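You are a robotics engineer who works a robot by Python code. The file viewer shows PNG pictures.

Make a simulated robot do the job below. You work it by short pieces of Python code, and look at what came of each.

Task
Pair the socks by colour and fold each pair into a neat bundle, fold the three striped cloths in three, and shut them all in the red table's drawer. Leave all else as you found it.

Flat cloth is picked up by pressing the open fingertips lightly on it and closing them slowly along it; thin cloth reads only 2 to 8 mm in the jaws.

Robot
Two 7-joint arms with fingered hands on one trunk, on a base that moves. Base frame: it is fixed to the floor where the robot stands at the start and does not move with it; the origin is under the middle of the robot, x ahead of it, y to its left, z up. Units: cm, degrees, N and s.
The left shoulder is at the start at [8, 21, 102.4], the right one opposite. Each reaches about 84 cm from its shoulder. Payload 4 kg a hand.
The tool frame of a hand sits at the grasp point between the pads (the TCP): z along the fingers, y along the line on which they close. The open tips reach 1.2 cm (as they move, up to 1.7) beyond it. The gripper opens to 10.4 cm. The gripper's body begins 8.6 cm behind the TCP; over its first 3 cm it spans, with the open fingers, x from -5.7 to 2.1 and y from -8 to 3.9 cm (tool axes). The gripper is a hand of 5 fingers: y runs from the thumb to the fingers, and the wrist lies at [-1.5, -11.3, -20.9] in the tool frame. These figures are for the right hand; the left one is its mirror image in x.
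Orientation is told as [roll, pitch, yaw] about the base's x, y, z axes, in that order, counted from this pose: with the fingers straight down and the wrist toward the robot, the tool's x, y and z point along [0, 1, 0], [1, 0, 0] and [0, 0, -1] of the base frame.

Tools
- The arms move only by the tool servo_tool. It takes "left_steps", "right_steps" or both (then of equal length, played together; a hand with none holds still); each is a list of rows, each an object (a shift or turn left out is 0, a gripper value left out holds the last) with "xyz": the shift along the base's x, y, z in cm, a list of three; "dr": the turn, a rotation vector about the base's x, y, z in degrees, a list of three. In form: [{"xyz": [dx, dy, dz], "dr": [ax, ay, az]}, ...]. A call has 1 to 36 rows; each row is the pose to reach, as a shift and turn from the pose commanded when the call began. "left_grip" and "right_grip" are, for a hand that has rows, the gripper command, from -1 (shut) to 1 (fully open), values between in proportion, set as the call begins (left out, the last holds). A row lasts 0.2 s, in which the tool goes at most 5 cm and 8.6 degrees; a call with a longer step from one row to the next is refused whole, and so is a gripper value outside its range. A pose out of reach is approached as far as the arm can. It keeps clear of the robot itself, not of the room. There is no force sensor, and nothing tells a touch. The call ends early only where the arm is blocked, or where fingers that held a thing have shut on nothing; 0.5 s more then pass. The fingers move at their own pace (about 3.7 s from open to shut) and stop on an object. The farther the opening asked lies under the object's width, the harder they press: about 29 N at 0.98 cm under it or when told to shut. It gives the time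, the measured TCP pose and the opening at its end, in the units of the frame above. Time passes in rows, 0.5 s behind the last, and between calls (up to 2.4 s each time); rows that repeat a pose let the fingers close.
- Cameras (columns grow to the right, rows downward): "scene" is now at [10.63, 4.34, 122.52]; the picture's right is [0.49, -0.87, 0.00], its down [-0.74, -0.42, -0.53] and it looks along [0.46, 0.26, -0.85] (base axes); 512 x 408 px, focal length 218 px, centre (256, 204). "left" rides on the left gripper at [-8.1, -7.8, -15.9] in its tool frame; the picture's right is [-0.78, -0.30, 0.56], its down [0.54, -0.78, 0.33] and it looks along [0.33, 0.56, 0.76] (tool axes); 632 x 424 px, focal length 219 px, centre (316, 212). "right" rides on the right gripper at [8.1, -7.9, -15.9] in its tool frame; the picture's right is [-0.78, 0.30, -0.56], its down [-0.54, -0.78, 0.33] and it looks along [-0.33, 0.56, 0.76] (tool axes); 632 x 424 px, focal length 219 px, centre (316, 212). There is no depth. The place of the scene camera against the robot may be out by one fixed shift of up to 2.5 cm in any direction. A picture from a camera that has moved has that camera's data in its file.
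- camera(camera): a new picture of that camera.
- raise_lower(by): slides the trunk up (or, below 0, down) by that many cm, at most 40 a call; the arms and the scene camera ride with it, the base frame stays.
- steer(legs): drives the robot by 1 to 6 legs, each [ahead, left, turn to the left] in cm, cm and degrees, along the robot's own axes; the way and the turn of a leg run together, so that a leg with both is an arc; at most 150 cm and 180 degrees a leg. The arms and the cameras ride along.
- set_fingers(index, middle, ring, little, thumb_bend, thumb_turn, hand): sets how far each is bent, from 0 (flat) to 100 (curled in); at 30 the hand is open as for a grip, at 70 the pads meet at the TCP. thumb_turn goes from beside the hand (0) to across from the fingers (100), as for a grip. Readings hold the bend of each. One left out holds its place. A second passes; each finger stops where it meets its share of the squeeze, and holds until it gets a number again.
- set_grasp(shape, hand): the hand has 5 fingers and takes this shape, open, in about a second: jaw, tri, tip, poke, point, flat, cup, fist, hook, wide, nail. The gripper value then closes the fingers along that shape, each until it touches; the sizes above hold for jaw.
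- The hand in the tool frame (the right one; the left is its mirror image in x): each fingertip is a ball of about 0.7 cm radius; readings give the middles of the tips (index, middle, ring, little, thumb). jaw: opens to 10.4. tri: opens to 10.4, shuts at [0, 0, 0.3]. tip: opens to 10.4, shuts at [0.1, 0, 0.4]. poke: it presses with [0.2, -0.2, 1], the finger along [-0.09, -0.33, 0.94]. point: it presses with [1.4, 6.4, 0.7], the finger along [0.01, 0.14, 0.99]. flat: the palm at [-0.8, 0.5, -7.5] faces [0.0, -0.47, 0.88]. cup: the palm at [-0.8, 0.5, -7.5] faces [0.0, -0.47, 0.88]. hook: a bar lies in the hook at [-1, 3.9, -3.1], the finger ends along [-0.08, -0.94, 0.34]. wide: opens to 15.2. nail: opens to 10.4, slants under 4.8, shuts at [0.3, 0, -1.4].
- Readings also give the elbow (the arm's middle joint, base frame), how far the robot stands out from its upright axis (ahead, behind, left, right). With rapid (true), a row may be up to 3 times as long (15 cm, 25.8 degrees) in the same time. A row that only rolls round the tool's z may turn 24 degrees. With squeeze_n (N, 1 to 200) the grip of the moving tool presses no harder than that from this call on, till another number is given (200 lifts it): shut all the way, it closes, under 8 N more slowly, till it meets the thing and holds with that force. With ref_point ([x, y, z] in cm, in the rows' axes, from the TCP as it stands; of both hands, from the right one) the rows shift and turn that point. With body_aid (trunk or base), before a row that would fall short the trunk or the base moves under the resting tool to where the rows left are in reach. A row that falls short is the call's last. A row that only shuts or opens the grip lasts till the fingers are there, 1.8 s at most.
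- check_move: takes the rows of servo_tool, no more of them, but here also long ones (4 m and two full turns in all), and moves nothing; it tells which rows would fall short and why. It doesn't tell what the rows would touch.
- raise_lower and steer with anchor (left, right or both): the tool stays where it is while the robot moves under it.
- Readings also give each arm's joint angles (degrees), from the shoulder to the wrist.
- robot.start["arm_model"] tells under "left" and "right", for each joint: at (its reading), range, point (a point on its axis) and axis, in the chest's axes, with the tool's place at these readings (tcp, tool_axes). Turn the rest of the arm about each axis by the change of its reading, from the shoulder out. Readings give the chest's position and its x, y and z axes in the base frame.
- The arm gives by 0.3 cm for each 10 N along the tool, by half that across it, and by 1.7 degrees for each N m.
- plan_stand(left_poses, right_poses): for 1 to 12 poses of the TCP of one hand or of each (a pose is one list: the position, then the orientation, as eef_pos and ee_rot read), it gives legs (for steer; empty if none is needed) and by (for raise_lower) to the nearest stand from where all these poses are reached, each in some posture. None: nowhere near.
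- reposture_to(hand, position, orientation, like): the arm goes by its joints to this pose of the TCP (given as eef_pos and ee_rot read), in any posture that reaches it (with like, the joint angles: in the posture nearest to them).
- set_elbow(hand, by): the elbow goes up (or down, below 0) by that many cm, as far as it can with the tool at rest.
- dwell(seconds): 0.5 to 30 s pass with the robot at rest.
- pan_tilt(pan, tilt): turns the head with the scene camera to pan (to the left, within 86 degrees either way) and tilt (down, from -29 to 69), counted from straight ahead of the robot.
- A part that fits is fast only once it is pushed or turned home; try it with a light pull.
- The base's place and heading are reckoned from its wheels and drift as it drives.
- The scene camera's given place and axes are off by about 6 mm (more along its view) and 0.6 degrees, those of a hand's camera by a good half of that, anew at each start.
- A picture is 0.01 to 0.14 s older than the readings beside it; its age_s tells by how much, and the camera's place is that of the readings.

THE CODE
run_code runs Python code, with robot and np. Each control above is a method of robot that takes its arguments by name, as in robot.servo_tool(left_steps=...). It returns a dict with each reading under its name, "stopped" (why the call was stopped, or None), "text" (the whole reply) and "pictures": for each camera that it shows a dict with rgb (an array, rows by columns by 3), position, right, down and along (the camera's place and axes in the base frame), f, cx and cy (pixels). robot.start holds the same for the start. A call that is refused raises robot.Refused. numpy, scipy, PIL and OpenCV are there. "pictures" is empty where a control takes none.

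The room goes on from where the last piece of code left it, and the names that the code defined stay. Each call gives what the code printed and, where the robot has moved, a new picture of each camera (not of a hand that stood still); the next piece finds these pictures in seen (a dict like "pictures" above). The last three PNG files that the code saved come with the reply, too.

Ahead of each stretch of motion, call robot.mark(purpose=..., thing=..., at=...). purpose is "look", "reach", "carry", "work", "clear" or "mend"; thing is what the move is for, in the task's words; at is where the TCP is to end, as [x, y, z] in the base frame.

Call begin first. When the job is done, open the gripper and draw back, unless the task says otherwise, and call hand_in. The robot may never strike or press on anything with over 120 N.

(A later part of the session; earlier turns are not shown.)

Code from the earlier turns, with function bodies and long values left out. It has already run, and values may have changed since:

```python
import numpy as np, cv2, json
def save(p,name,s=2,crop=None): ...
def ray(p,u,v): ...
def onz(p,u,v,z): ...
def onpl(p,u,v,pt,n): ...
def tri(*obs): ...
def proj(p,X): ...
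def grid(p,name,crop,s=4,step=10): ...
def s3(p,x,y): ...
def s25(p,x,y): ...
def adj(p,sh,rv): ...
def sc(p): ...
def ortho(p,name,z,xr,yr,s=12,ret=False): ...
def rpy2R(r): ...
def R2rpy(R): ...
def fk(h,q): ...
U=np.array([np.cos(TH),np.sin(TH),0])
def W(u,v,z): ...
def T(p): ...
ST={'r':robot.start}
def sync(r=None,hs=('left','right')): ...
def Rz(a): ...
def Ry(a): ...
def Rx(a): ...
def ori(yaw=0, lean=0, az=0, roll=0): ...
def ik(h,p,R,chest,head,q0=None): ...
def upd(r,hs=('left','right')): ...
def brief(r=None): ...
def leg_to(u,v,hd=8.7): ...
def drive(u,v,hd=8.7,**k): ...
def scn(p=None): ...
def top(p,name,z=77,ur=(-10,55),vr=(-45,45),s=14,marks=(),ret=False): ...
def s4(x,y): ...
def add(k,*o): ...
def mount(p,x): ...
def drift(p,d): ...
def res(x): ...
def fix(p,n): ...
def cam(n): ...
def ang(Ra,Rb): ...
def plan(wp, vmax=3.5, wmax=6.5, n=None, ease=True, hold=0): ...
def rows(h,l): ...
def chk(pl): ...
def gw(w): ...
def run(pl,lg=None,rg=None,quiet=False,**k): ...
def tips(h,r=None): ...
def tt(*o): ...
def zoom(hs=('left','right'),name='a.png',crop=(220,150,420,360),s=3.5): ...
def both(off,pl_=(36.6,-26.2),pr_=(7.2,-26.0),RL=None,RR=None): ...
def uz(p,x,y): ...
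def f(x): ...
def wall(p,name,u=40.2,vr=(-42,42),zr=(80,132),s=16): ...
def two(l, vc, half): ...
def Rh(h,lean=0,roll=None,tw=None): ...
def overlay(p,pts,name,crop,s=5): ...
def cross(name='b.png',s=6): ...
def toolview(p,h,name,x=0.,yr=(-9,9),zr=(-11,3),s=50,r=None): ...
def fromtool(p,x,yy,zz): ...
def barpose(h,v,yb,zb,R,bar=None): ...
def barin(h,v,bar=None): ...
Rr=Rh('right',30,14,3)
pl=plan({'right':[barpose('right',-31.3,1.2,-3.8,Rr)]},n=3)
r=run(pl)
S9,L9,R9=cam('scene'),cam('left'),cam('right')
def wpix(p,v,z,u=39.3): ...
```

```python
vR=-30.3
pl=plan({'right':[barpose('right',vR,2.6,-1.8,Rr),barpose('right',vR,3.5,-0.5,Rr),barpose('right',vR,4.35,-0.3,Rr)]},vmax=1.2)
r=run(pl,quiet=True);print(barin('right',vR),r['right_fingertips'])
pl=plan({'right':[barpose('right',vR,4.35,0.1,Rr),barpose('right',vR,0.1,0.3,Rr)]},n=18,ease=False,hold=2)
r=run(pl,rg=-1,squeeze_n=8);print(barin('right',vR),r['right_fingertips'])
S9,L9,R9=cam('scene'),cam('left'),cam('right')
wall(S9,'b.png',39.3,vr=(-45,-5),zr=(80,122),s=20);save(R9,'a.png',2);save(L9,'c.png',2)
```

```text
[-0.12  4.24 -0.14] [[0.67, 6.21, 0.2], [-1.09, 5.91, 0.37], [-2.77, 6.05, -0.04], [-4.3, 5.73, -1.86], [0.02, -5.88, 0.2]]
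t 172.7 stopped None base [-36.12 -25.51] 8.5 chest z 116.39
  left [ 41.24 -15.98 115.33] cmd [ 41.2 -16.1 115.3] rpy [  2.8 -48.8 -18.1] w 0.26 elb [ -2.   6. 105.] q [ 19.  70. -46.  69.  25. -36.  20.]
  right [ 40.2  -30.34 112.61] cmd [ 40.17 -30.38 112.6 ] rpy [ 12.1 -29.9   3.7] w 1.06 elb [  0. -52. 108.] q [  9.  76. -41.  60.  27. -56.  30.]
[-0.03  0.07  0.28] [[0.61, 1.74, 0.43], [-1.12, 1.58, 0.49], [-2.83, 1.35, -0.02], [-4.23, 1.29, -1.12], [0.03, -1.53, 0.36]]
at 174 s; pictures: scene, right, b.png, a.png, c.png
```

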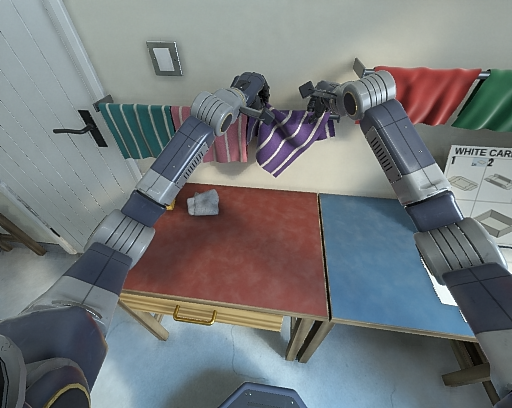

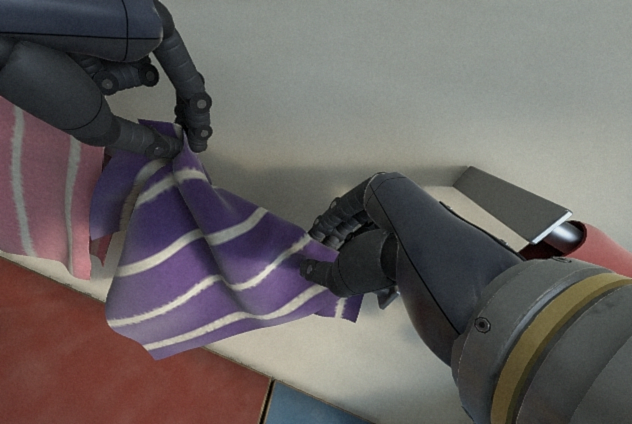

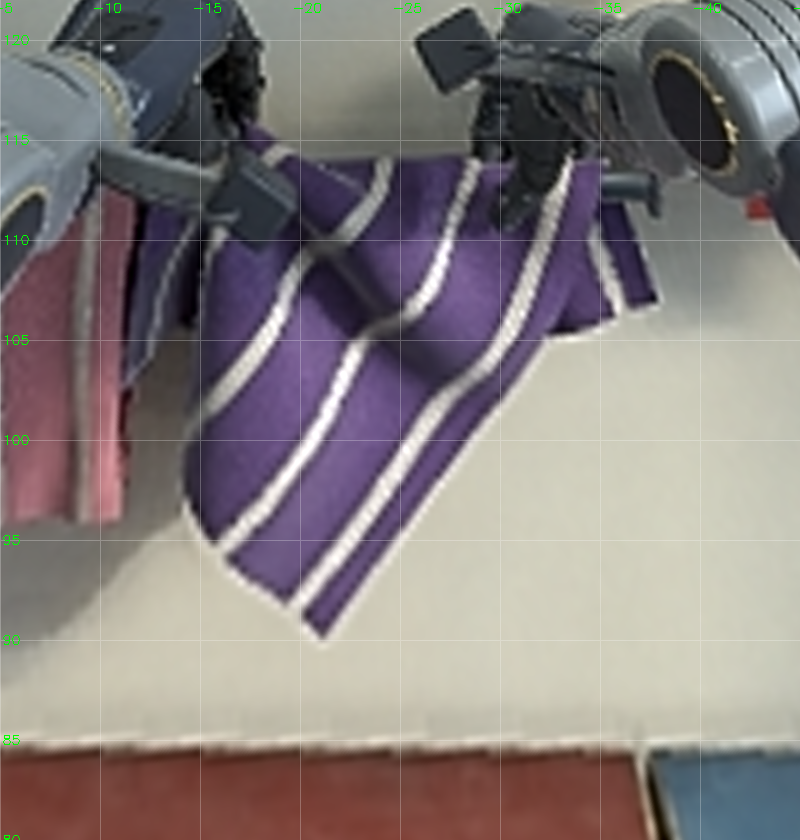

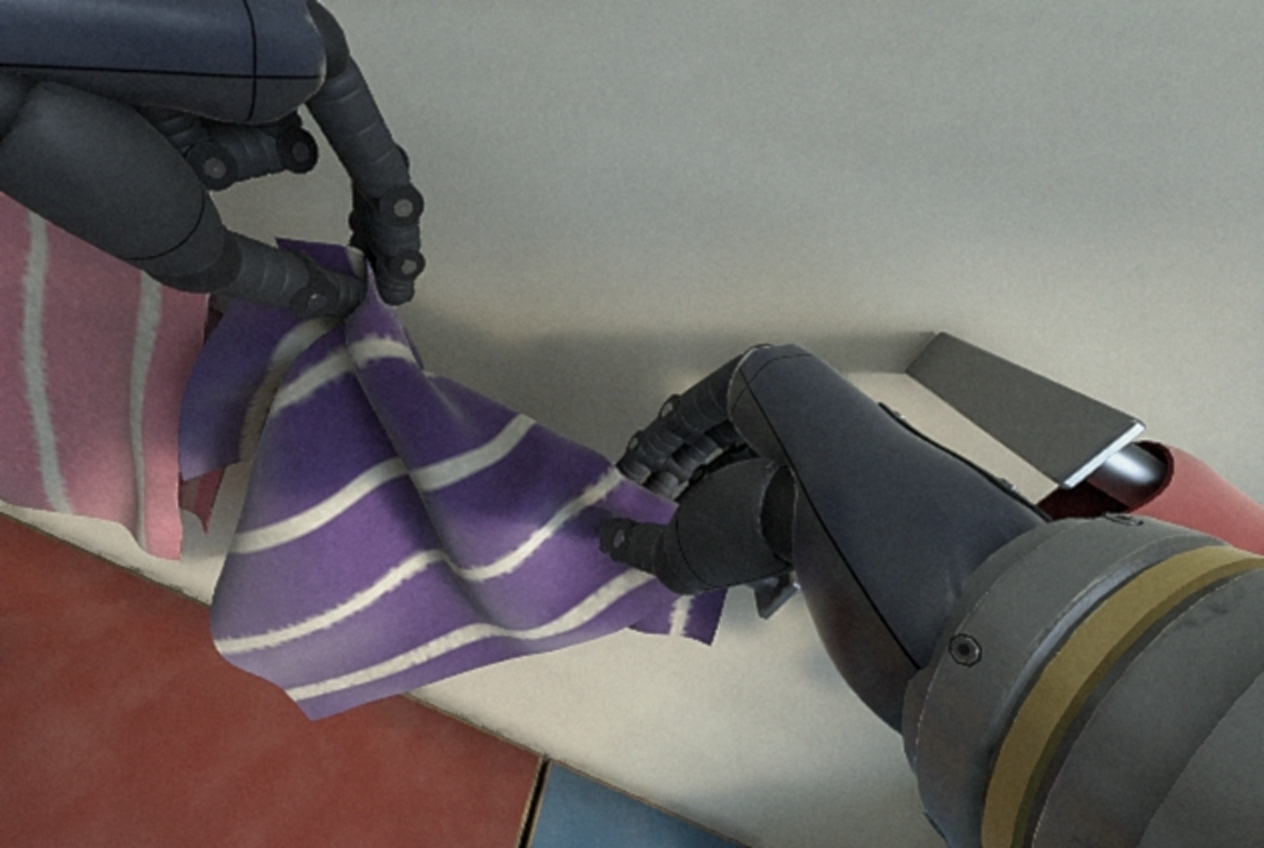

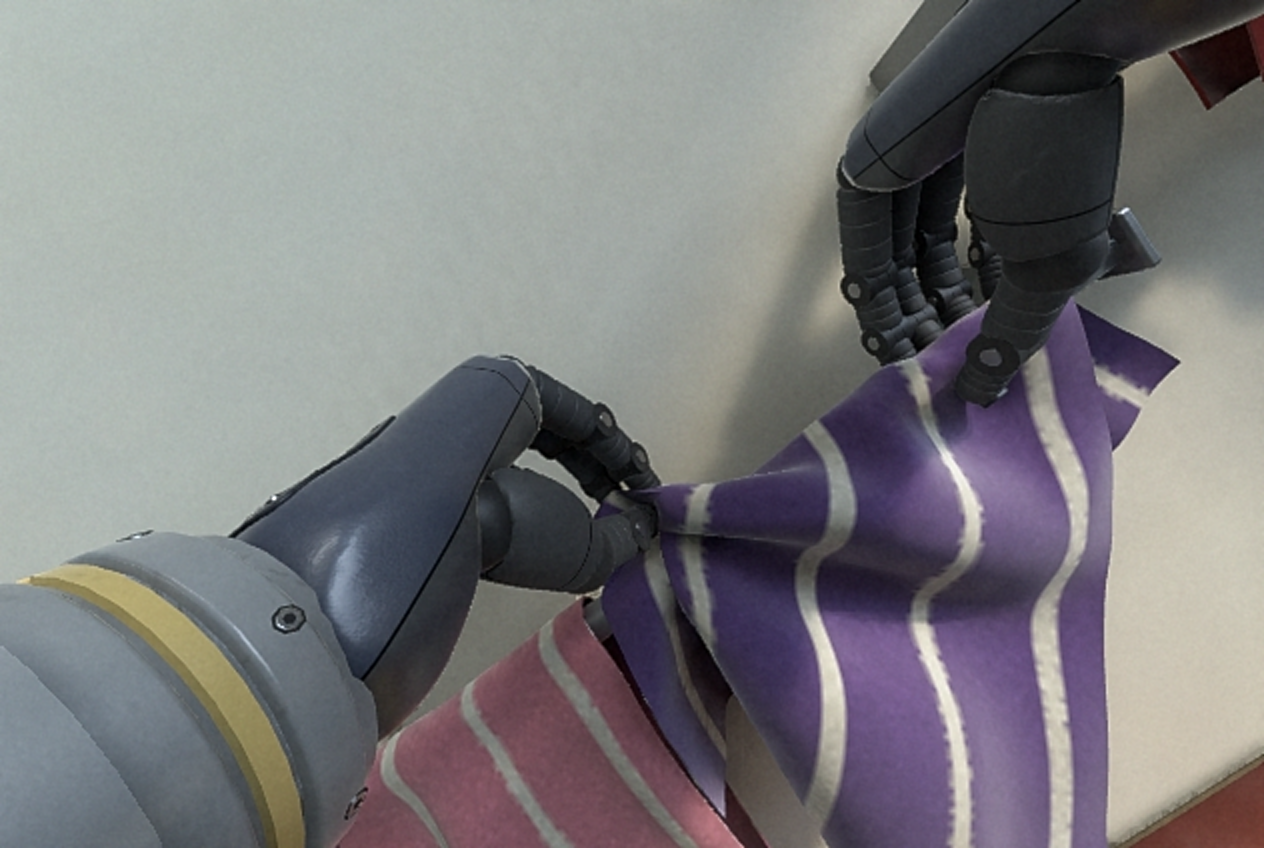

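```python
print('BR',tt((R9,355,322),(L9,590,181)))
pl=plan({'left':[((42.0,-15.6,116.6),None)]},n=5,ease=False)
run(pl,lg=gw(3.6),quiet=True)
pl=plan({'left':[((40,-15.6,119),Rh('left',43,12,8)),((35.5,-16.5,118),Rh('left',30,14,3))]},vmax=2)
r=run(pl)
r=robot.set_grasp(shape='jaw',hand='left');ST['r']=r
S9,L9,R9=cam('scene'),cam('left'),cam('right')
wall(S9,'b.png',39.3,vr=(-45,-5),zr=(80,122),s=20);save(R9,'a.png',2);save(L9,'c.png',2)
```

```text
BR (array([ 41.75, -38.82, 105.91]), [0.08, 0.08])
t 177.7 stopped None base [-36.12 -25.51] 8.5 chest z 116.37
  left [ 35.46 -16.51 118.05] cmd [ 35.5 -16.5 118. ] rpy [-12.5 -30.   -3.1] w 3.5 elb [ -1.   6. 110.] q [ 18.  80. -42.  73.  34. -67.  32.]
  right [ 40.28 -30.38 112.64] cmd [ 40.17 -30.38 112.6 ] rpy [ 12.1 -29.9   3.6] w 0.43 elb [  0. -52. 108.] q [  9.  76. -40.  60.  27. -56.  30.]
at 179 s; pictures: scene, left, b.png, a.png, c.png
```

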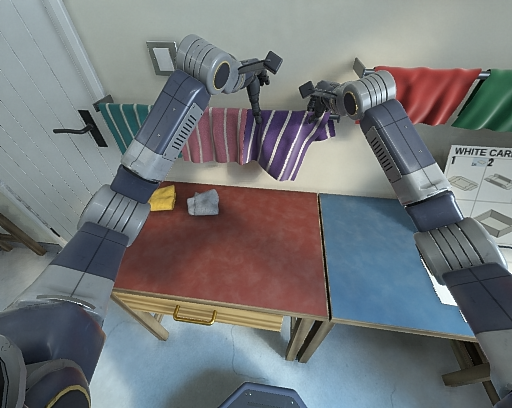

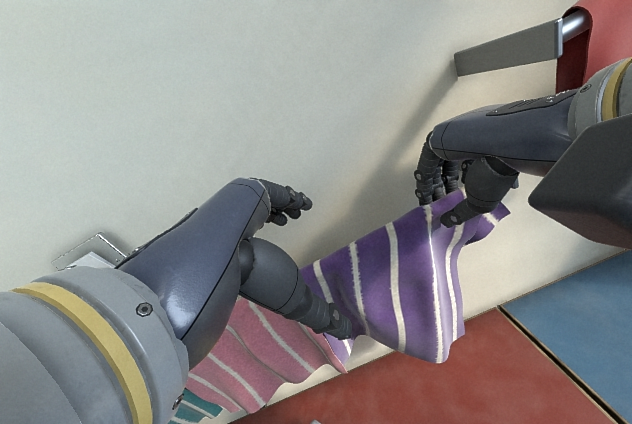

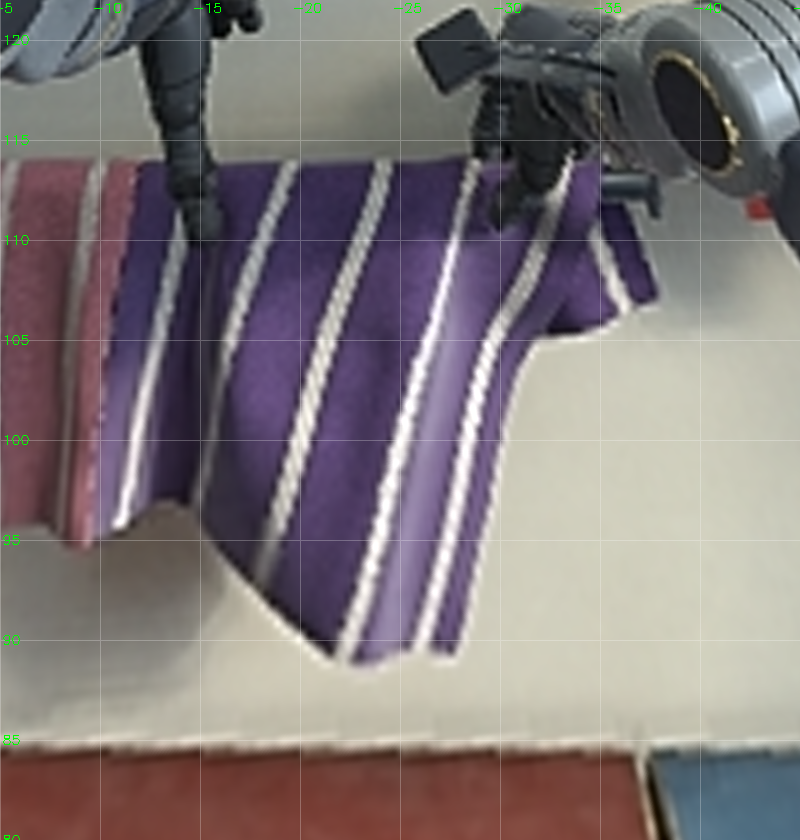

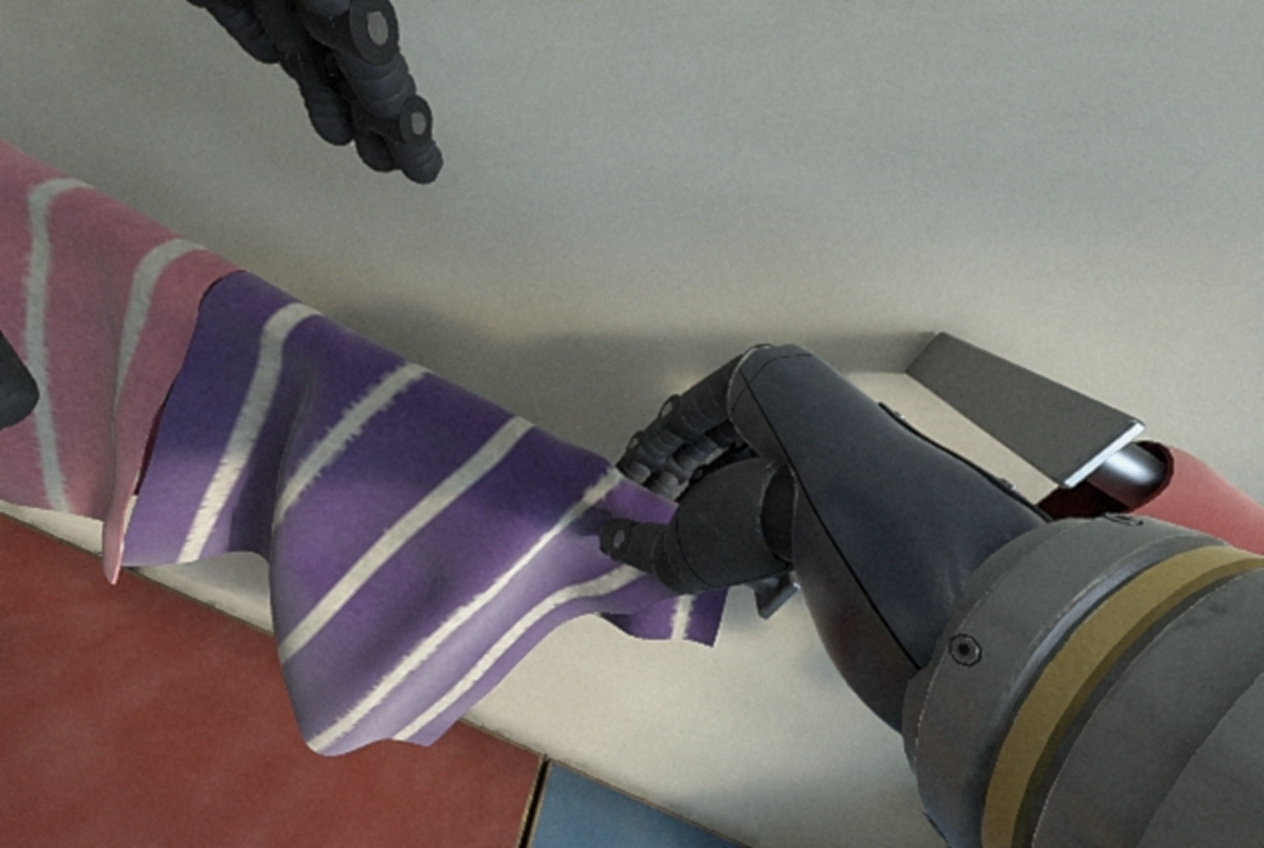

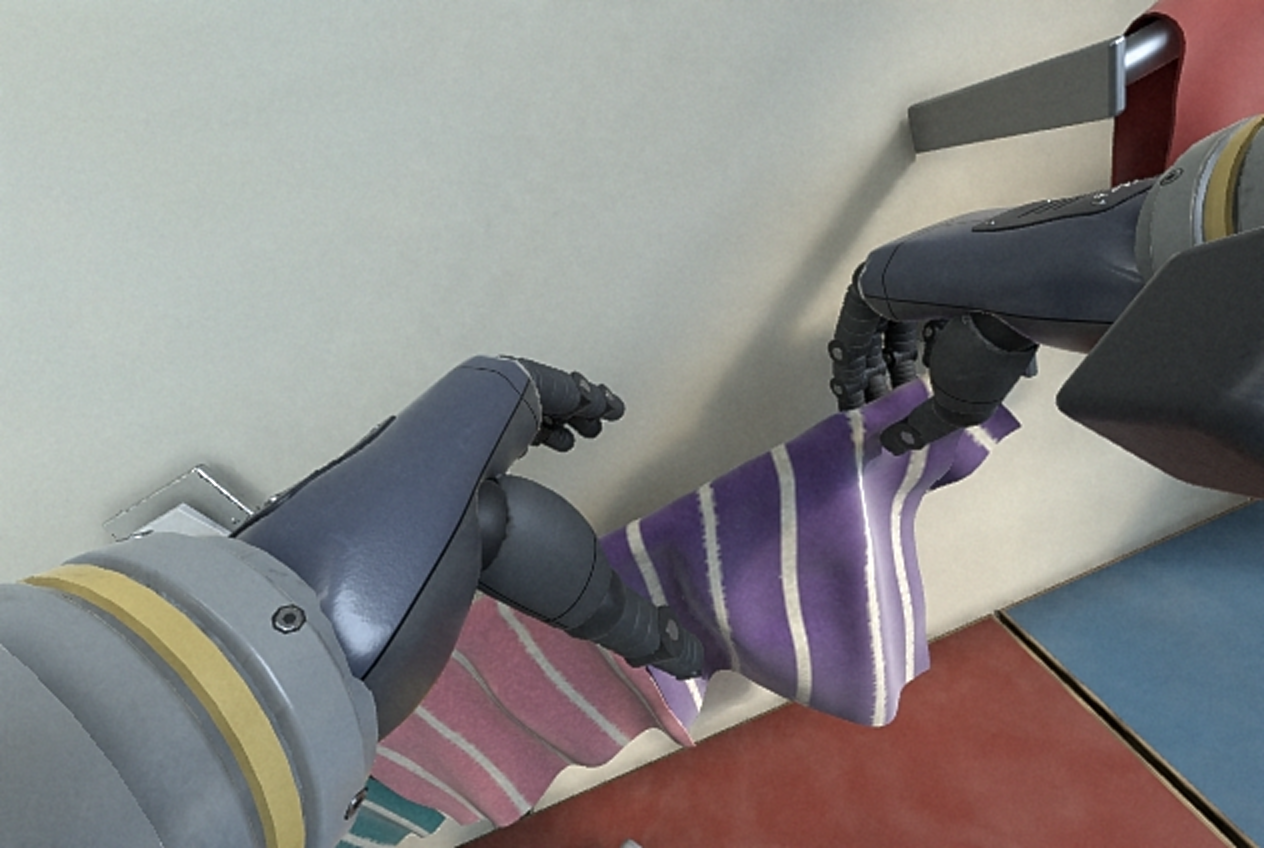

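```python
Rl=Rh('left',30,14,3);Rl2=Rh('left',30,17,5);vL=-17.3
pl=plan({'left':[barpose('left',vL,2.2,2,Rl),barpose('left',vL,1.7,-1.2,Rl),barpose('left',vL,1.7,-2.6,Rl),barpose('left',vL,3.1,-3.0,Rl)]},vmax=1.6)
chk(pl)
r=run(pl,lg=1);print(barin('left',vL),r['left_fingertips'])
pl=plan({'left':[barpose('left',vL,3.8,-1.9,Rl),barpose('left',vL,4.3,-0.6,Rl),barpose('left',vL,4.45,0.1,Rl)]},vmax=.8)
r=run(pl);print(barin('left',vL),r['left_fingertips'])
pl=plan({'left':[barpose('left',vL,0.1,0.3,Rl2)]},n=17,ease=False,hold=2);chk(pl)
S9,L9,R9=cam('scene'),cam('left'),cam('right')
wall(S9,'b.png',39.3,vr=(-45,-5),zr=(80,122),s=20);save(R9,'a.png',2)
```

```text
every row is in reach
left fingertips at the last pose, as now bent (base frame): [[91.8, 13.3, 111.2], [91.9, 15.0, 110.8], [91.7, 16.7, 110.8], [90.6, 18.6, 112.0], [81.5, 13.0, 105.2]]
t 181.9 stopped None base [-36.11 -25.51] 8.5 chest z 116.36
  left [ 39.16 -17.84 108.57] cmd [ 39.14 -17.86 108.31] rpy [-12.1 -30.2  -3.5] w 10.2 elb [ -2.   4. 105.] q [ 16.  71. -46.  67.  28. -53.  32.]
  right [ 40.28 -30.38 112.64] cmd [ 40.17 -30.38 112.6 ] rpy [ 12.2 -30.    3.6] w 0.43 elb [  0. -52. 108.] q [  9.  76. -40.  60.  27. -56.  30.]
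[ 0.03  2.97 -2.77] [[-0.63, 5.87, 0.21], [1.1, 5.92, 0.41], [2.78, 6.03, 0.01], [4.27, 5.87, -1.9], [0.02, -5.96, 0.19]]
t 184.3 stopped None base [-36.12 -25.51] 8.5 chest z 116.36
  left [ 36.65 -16.99 110.64] cmd [ 36.5  -17.04 110.26] rpy [-12.1 -30.5  -3.5] w 10.13 elb [ -2.   6. 105.] q [ 19.  70. -45.  75.  28. -59.  33.]
  right [ 40.29 -30.38 112.64] cmd [ 40.17 -30.38 112.6 ] rpy [ 12.2 -30.    3.6] w 0.43 elb [  0. -52. 108.] q [  9.  76. -40.  60.  27. -56.  30.]
[0.   4.13 0.4 ] [[-0.62, 5.8, 0.29], [1.1, 5.92, 0.41], [2.78, 6.03, 0.01], [4.08, 5.18, -1.57], [-0.04, -6.0, 0.17]]
every row is in reach
left fingertips at the last pose, as now bent (base frame): [[92.6, 13.9, 115.4], [92.9, 15.6, 115.0], [92.9, 17.3, 115.0], [91.3, 18.9, 115.6], [82.4, 14.0, 109.5]]
at 187 s; pictures: scene, left, b.png, a.png
```

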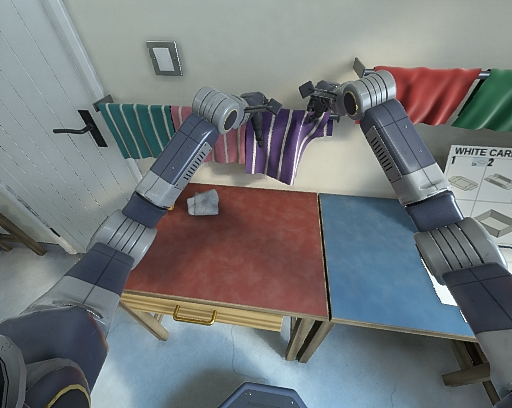

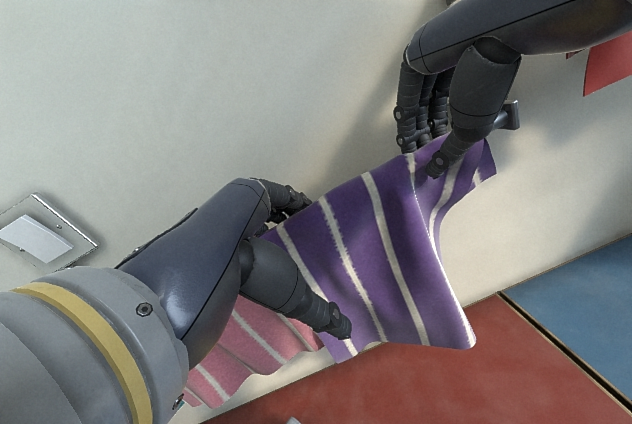

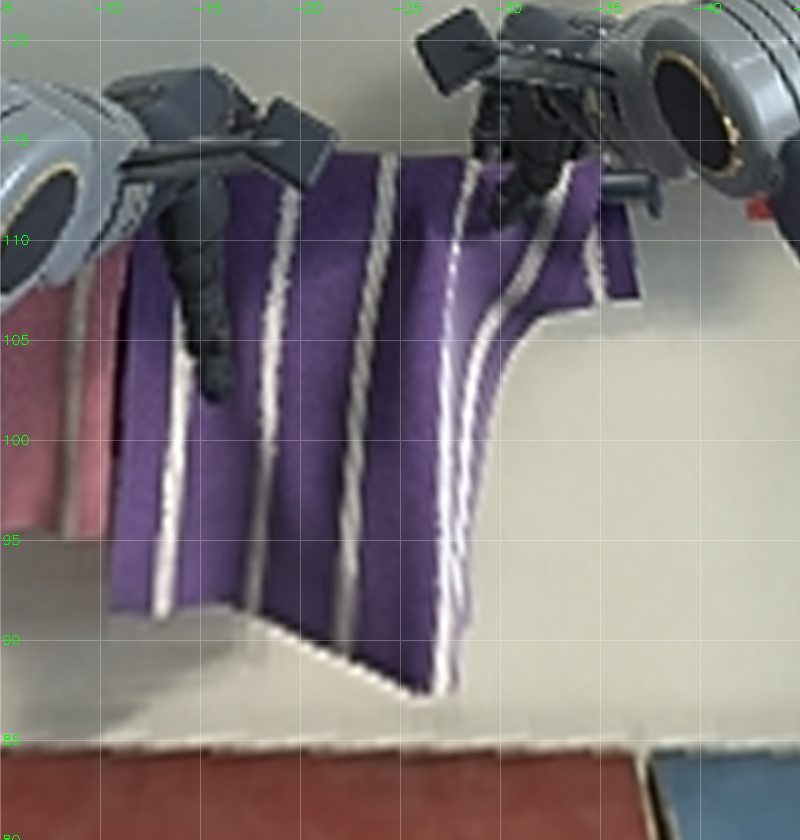

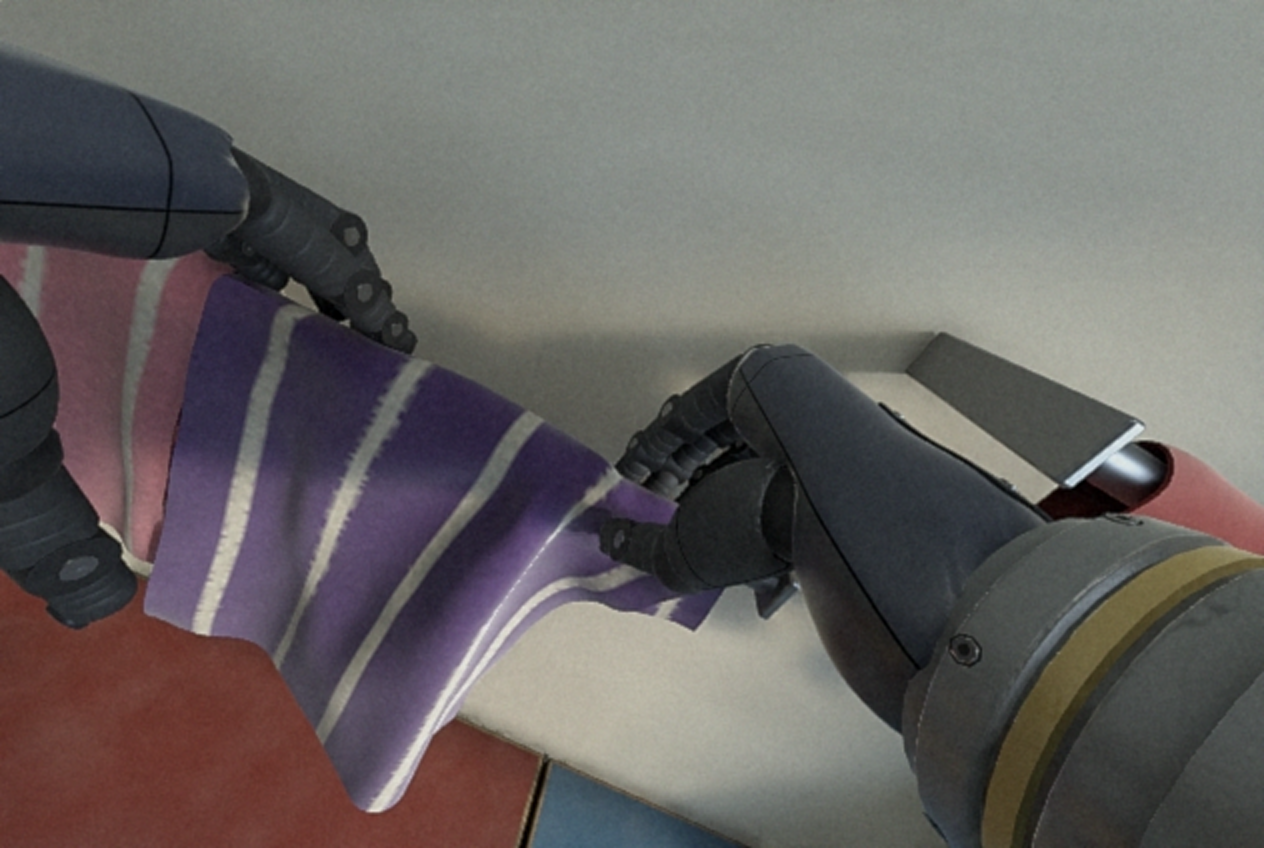

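```python
r=run(pl,lg=-1,squeeze_n=8);print(barin('left',vL),r['left_fingertips'])
Rr2=Rh('right',30,28,3)
pl=plan({'right':[barpose('right',vR,0.1,0.35,Rr2)]},n=6)
r=run(pl);print(barin('right',vR),r['right_fingertips'])
S9,L9,R9=cam('scene'),cam('left'),cam('right')
wall(S9,'b.png',39.3,vr=(-45,-5),zr=(80,122),s=20);save(R9,'a.png',2);save(L9,'c.png',2)
```

```text
t 190.8 stopped None base [-36.11 -25.51] 8.5 chest z 116.37
  left [ 40.35 -17.19 112.56] cmd [ 40.18 -17.2  112.6 ] rpy [-14.2 -29.9  -5.6] w 3.89 elb [ -1.   5. 108.] q [ 16.  77. -43.  61.  38. -53.  24.]
  right [ 40.29 -30.38 112.64] cmd [ 40.17 -30.38 112.6 ] rpy [ 12.2 -29.9   3.6] w 0.43 elb [  0. -52. 108.] q [  9.  76. -40.  61.  27. -57.  31.]
[-0.06 -0.03  0.19] [[-0.59, 5.19, 0.56], [1.08, 1.29, 0.46], [2.77, 1.11, 0.25], [4.33, 5.12, -1.64], [-0.07, -1.92, 0.32]]
t 193.4 stopped None base [-36.12 -25.51] 8.5 chest z 116.37
  left [ 40.23 -17.18 112.45] cmd [ 40.18 -17.2  112.6 ] rpy [-14.2 -29.8  -5.6] w 3.14 elb [ -1.   5. 108.] q [ 16.  76. -43.  62.  38. -54.  24.]
  right [ 40.26 -30.44 112.58] cmd [ 40.17 -30.47 112.62] rpy [ 26.  -29.8   3.6] w 0.36 elb [ -1. -53. 106.] q [ 11.  73. -34.  59.  41. -50.  22.]
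[0.02 0.04 0.26] [[0.51, 1.5, 0.65], [-1.16, 1.29, 0.53], [-2.83, 1.02, 0.02], [-4.2, 1.09, -1.16], [0.11, -1.38, 0.46]]
at 193 s; pictures: scene, right, left, b.png, a.png, c.png
```

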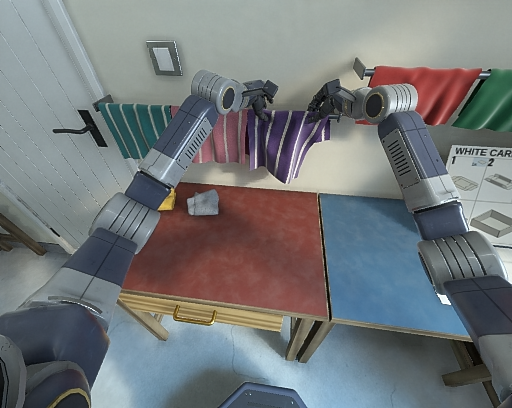

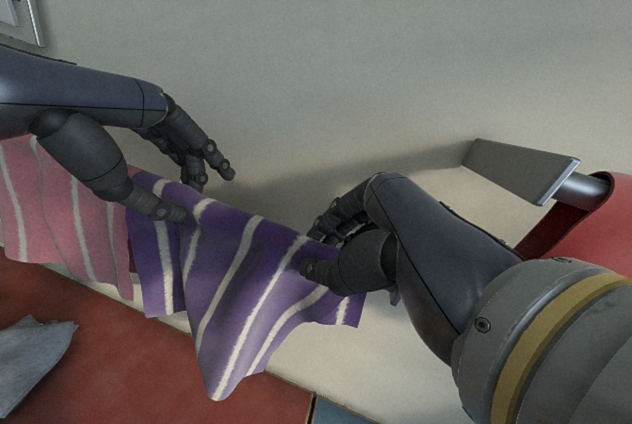

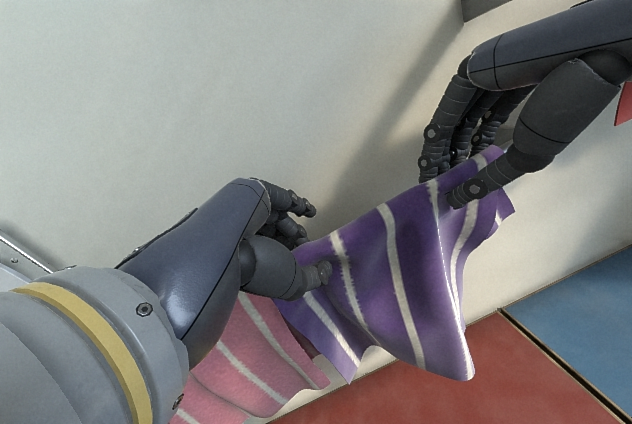

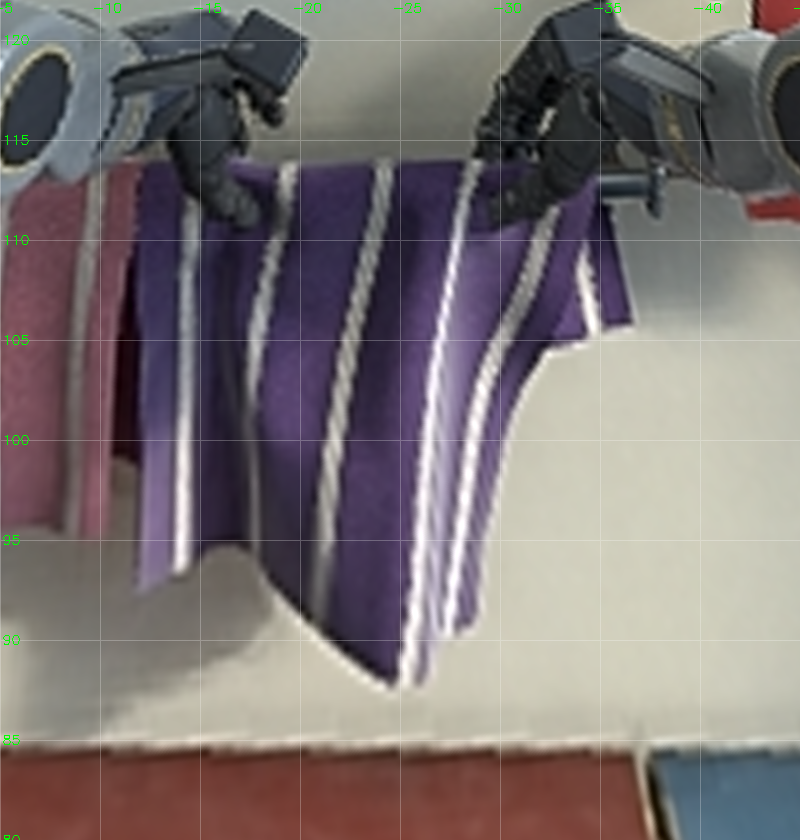

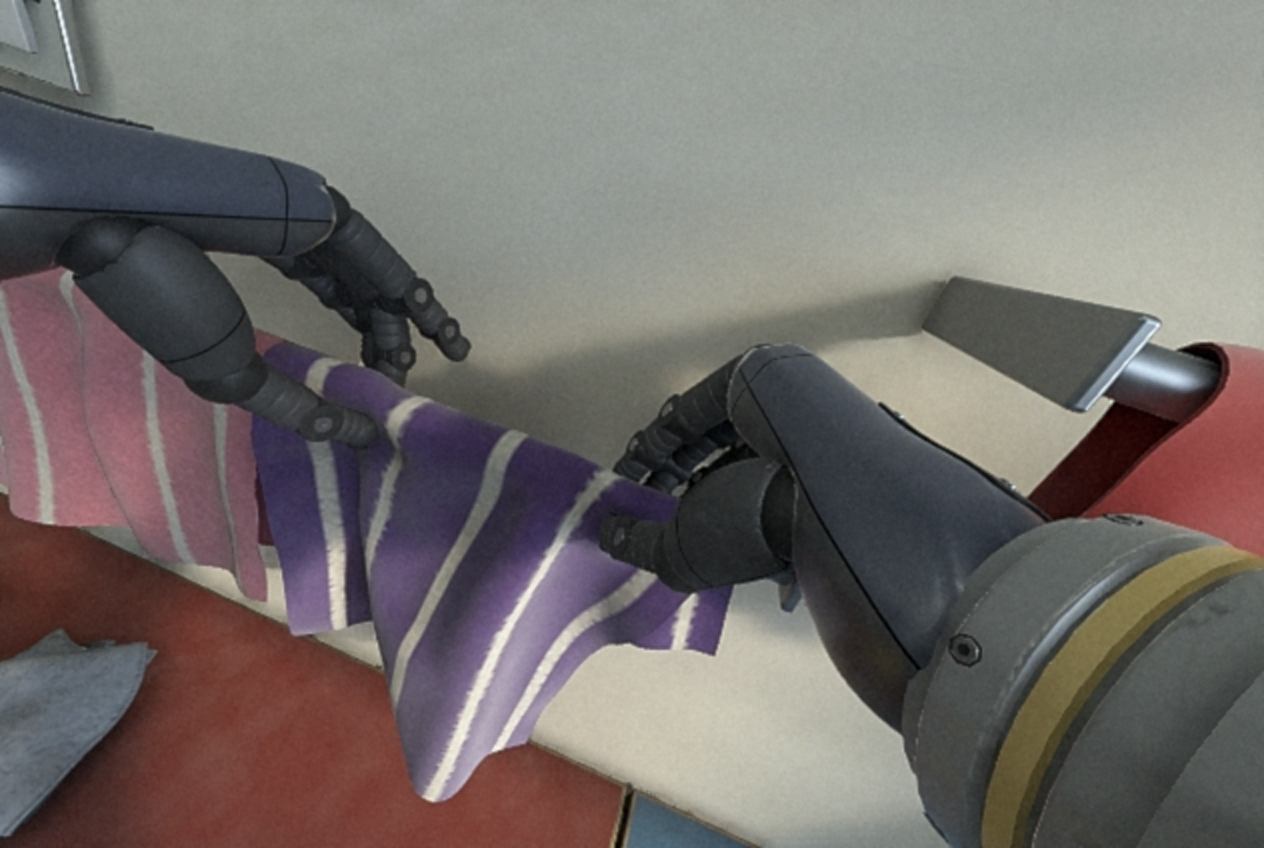

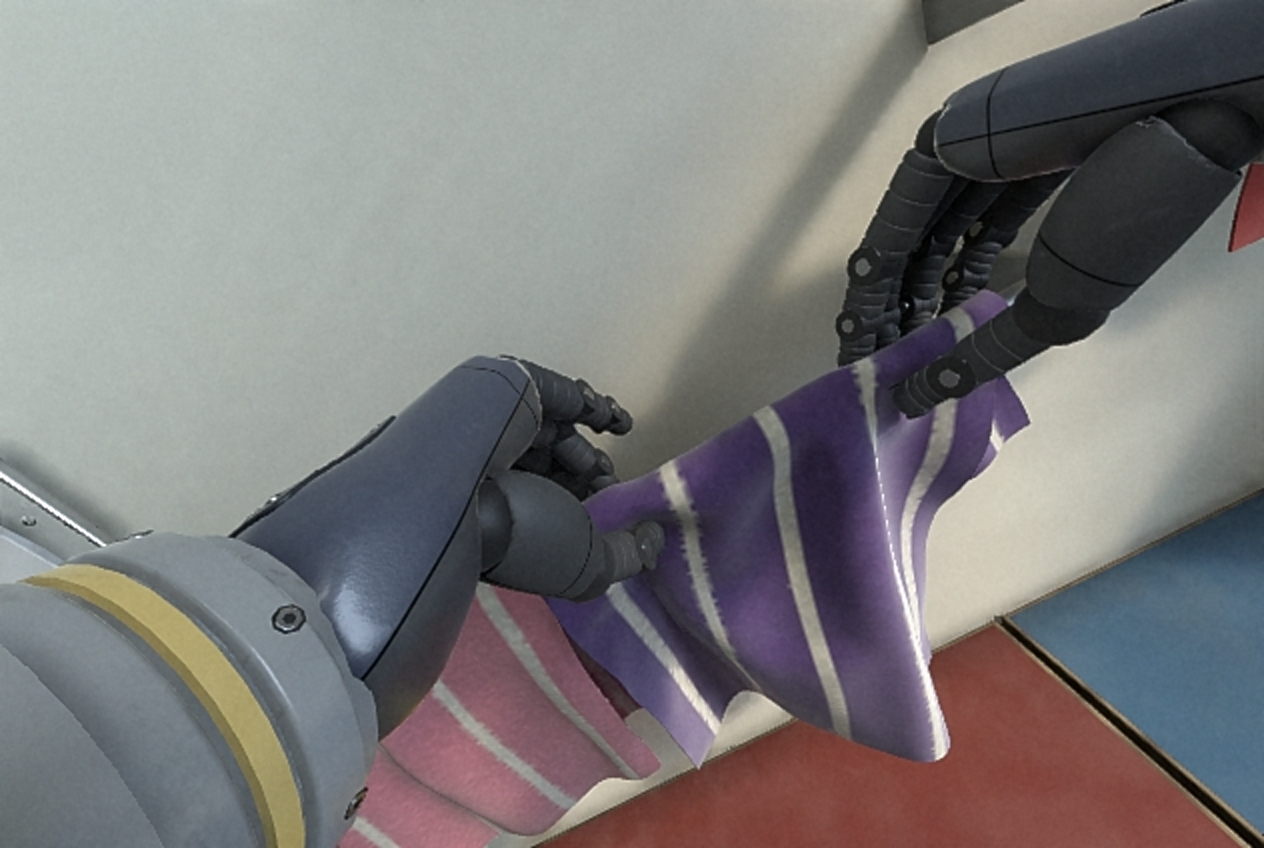

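```python
FL=tt((R9,146,317),(L9,350,384));BRc=tt((R9,357,327),(L9,514.5,211));print(FL,BRc)
print('front len left',np.linalg.norm(FL[0]-[40.2,vL,113.3])+.6,'back len right',np.linalg.norm(BRc[0]-[40.6,vR,113.3])+.6)
print(ST['r']['left_fingertips'],ST['r']['left_bend'])
pl=plan({'left':[(None,None)]},n=1,hold=3)
r=run(pl,lg=-0.97);print(r['left_fingertips'],r['left_bend'])
```

```text
(array([ 39.59, -12.18,  93.1 ]), [0.01, 0.01]) (array([ 41.39, -37.09, 104.87]), [0.11, 0.11])
front len left 21.447831672328437 back len right 11.451032492636044
[[-0.63, 5.0, 0.52], [1.13, 1.36, 0.49], [2.83, 2.74, -0.04], [4.29, 3.9, -1.19], [-0.03, -1.16, 0.3]] [35.0, 63.0, 55.0, 47.0, 67.0, 100.0]
t 194.4 stopped None base [-36.12 -25.51] 8.5 chest z 116.37
  left [ 40.23 -17.19 112.45] cmd [ 40.18 -17.2  112.6 ] rpy [-14.2 -29.8  -5.6] w 3.14 elb [ -1.   5. 108.] q [ 16.  76. -43.  62.  38. -54.  25.]
  right [ 40.26 -30.44 112.58] cmd [ 40.17 -30.47 112.62] rpy [ 26.  -29.8   3.6] w 0.36 elb [ -1. -53. 106.] q [ 11.  73. -34.  59.  41. -50.  22.]
[[-0.63, 5.0, 0.52], [1.13, 1.36, 0.49], [2.83, 2.74, -0.04], [4.29, 3.9, -1.19], [0.01, -1.35, 0.33]] [35.0, 63.0, 55.0, 47.0, 67.0, 100.0]
at 194 s; pictures: scene
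```

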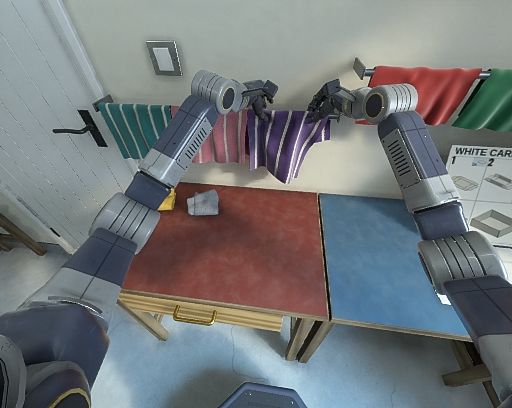

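```python
def fingers(h,**k):
    r=robot.set_fingers(hand=h,**k);ST['r']=r;print(h,r[h+'_bend'],r[h+'_fingertips'],r['stopped']);return r
fingers('left',index=30,middle=30,ring=30,little=12,thumb_bend=35)
Rl=Rh('left',30,11,3)
pl=plan({'left':[barpose('left',vL,1.2,-1.8,Rl),barpose('left',vL,1.4,-3.5,Rl),barpose('left',vL,2.5,-3.85,Rl)]},vmax=1.4)
r=run(pl,quiet=True);print(barin('left',vL),r['left_fingertips'])
pl=plan({'left':[barpose('left',vL,3.15,-2.9,Rl),barpose('left',vL,3.8,-1.9,Rl),barpose('left',vL,4.35,-0.6,Rl),barpose('left',vL,4.45,0.0,Rl)]},vmax=.8)
r=run(pl);print(barin('left',vL),r['left_fingertips'])
S9,L9,R9=cam('scene'),cam('left'),cam('right')
wall(S9,'b.png',39.3,vr=(-45,-5),zr=(80,122),s=20);save(R9,'a.png',2);save(L9,'c.png',2)
```

```text
left [32.0, 52.0, 42.0, 43.0, 36.0, 100.0] [[-0.61, 5.52, 0.47], [1.12, 2.75, 0.74], [2.71, 4.38, 0.1], [4.18, 4.42, -1.3], [0.71, -4.91, 0.26]] None
[ 0.05  2.38 -3.76] [[-0.59, 5.85, 0.35], [1.07, 5.78, 0.4], [2.87, 5.96, -0.07], [4.52, 5.42, -1.74], [0.6, -5.16, 0.22]]
t 200.2 stopped None base [-36.13 -25.52] 8.5 chest z 116.32
  left [ 36.59 -17.1  110.19] cmd [ 36.55 -17.07 110.18] rpy [ -9.2 -29.8  -3.5] w 10.2 elb [ -2.   6. 105.] q [ 18.  71. -47.  75.  26. -61.  35.]
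  right [ 40.24 -30.43 112.57] cmd [ 40.17 -30.47 112.62] rpy [ 26.  -29.8   3.6] w 0.36 elb [ -1. -54. 106.] q [ 12.  73. -36.  59.  42. -50.  22.]
[ 0.03  4.41 -0.03] [[-0.61, 6.29, 0.06], [1.04, 5.93, 0.44], [2.87, 5.96, -0.07], [4.92, 6.97, -2.87], [0.67, -5.3, 0.2]]
at 202 s; pictures: scene, left, b.png, a.png, c.png
```

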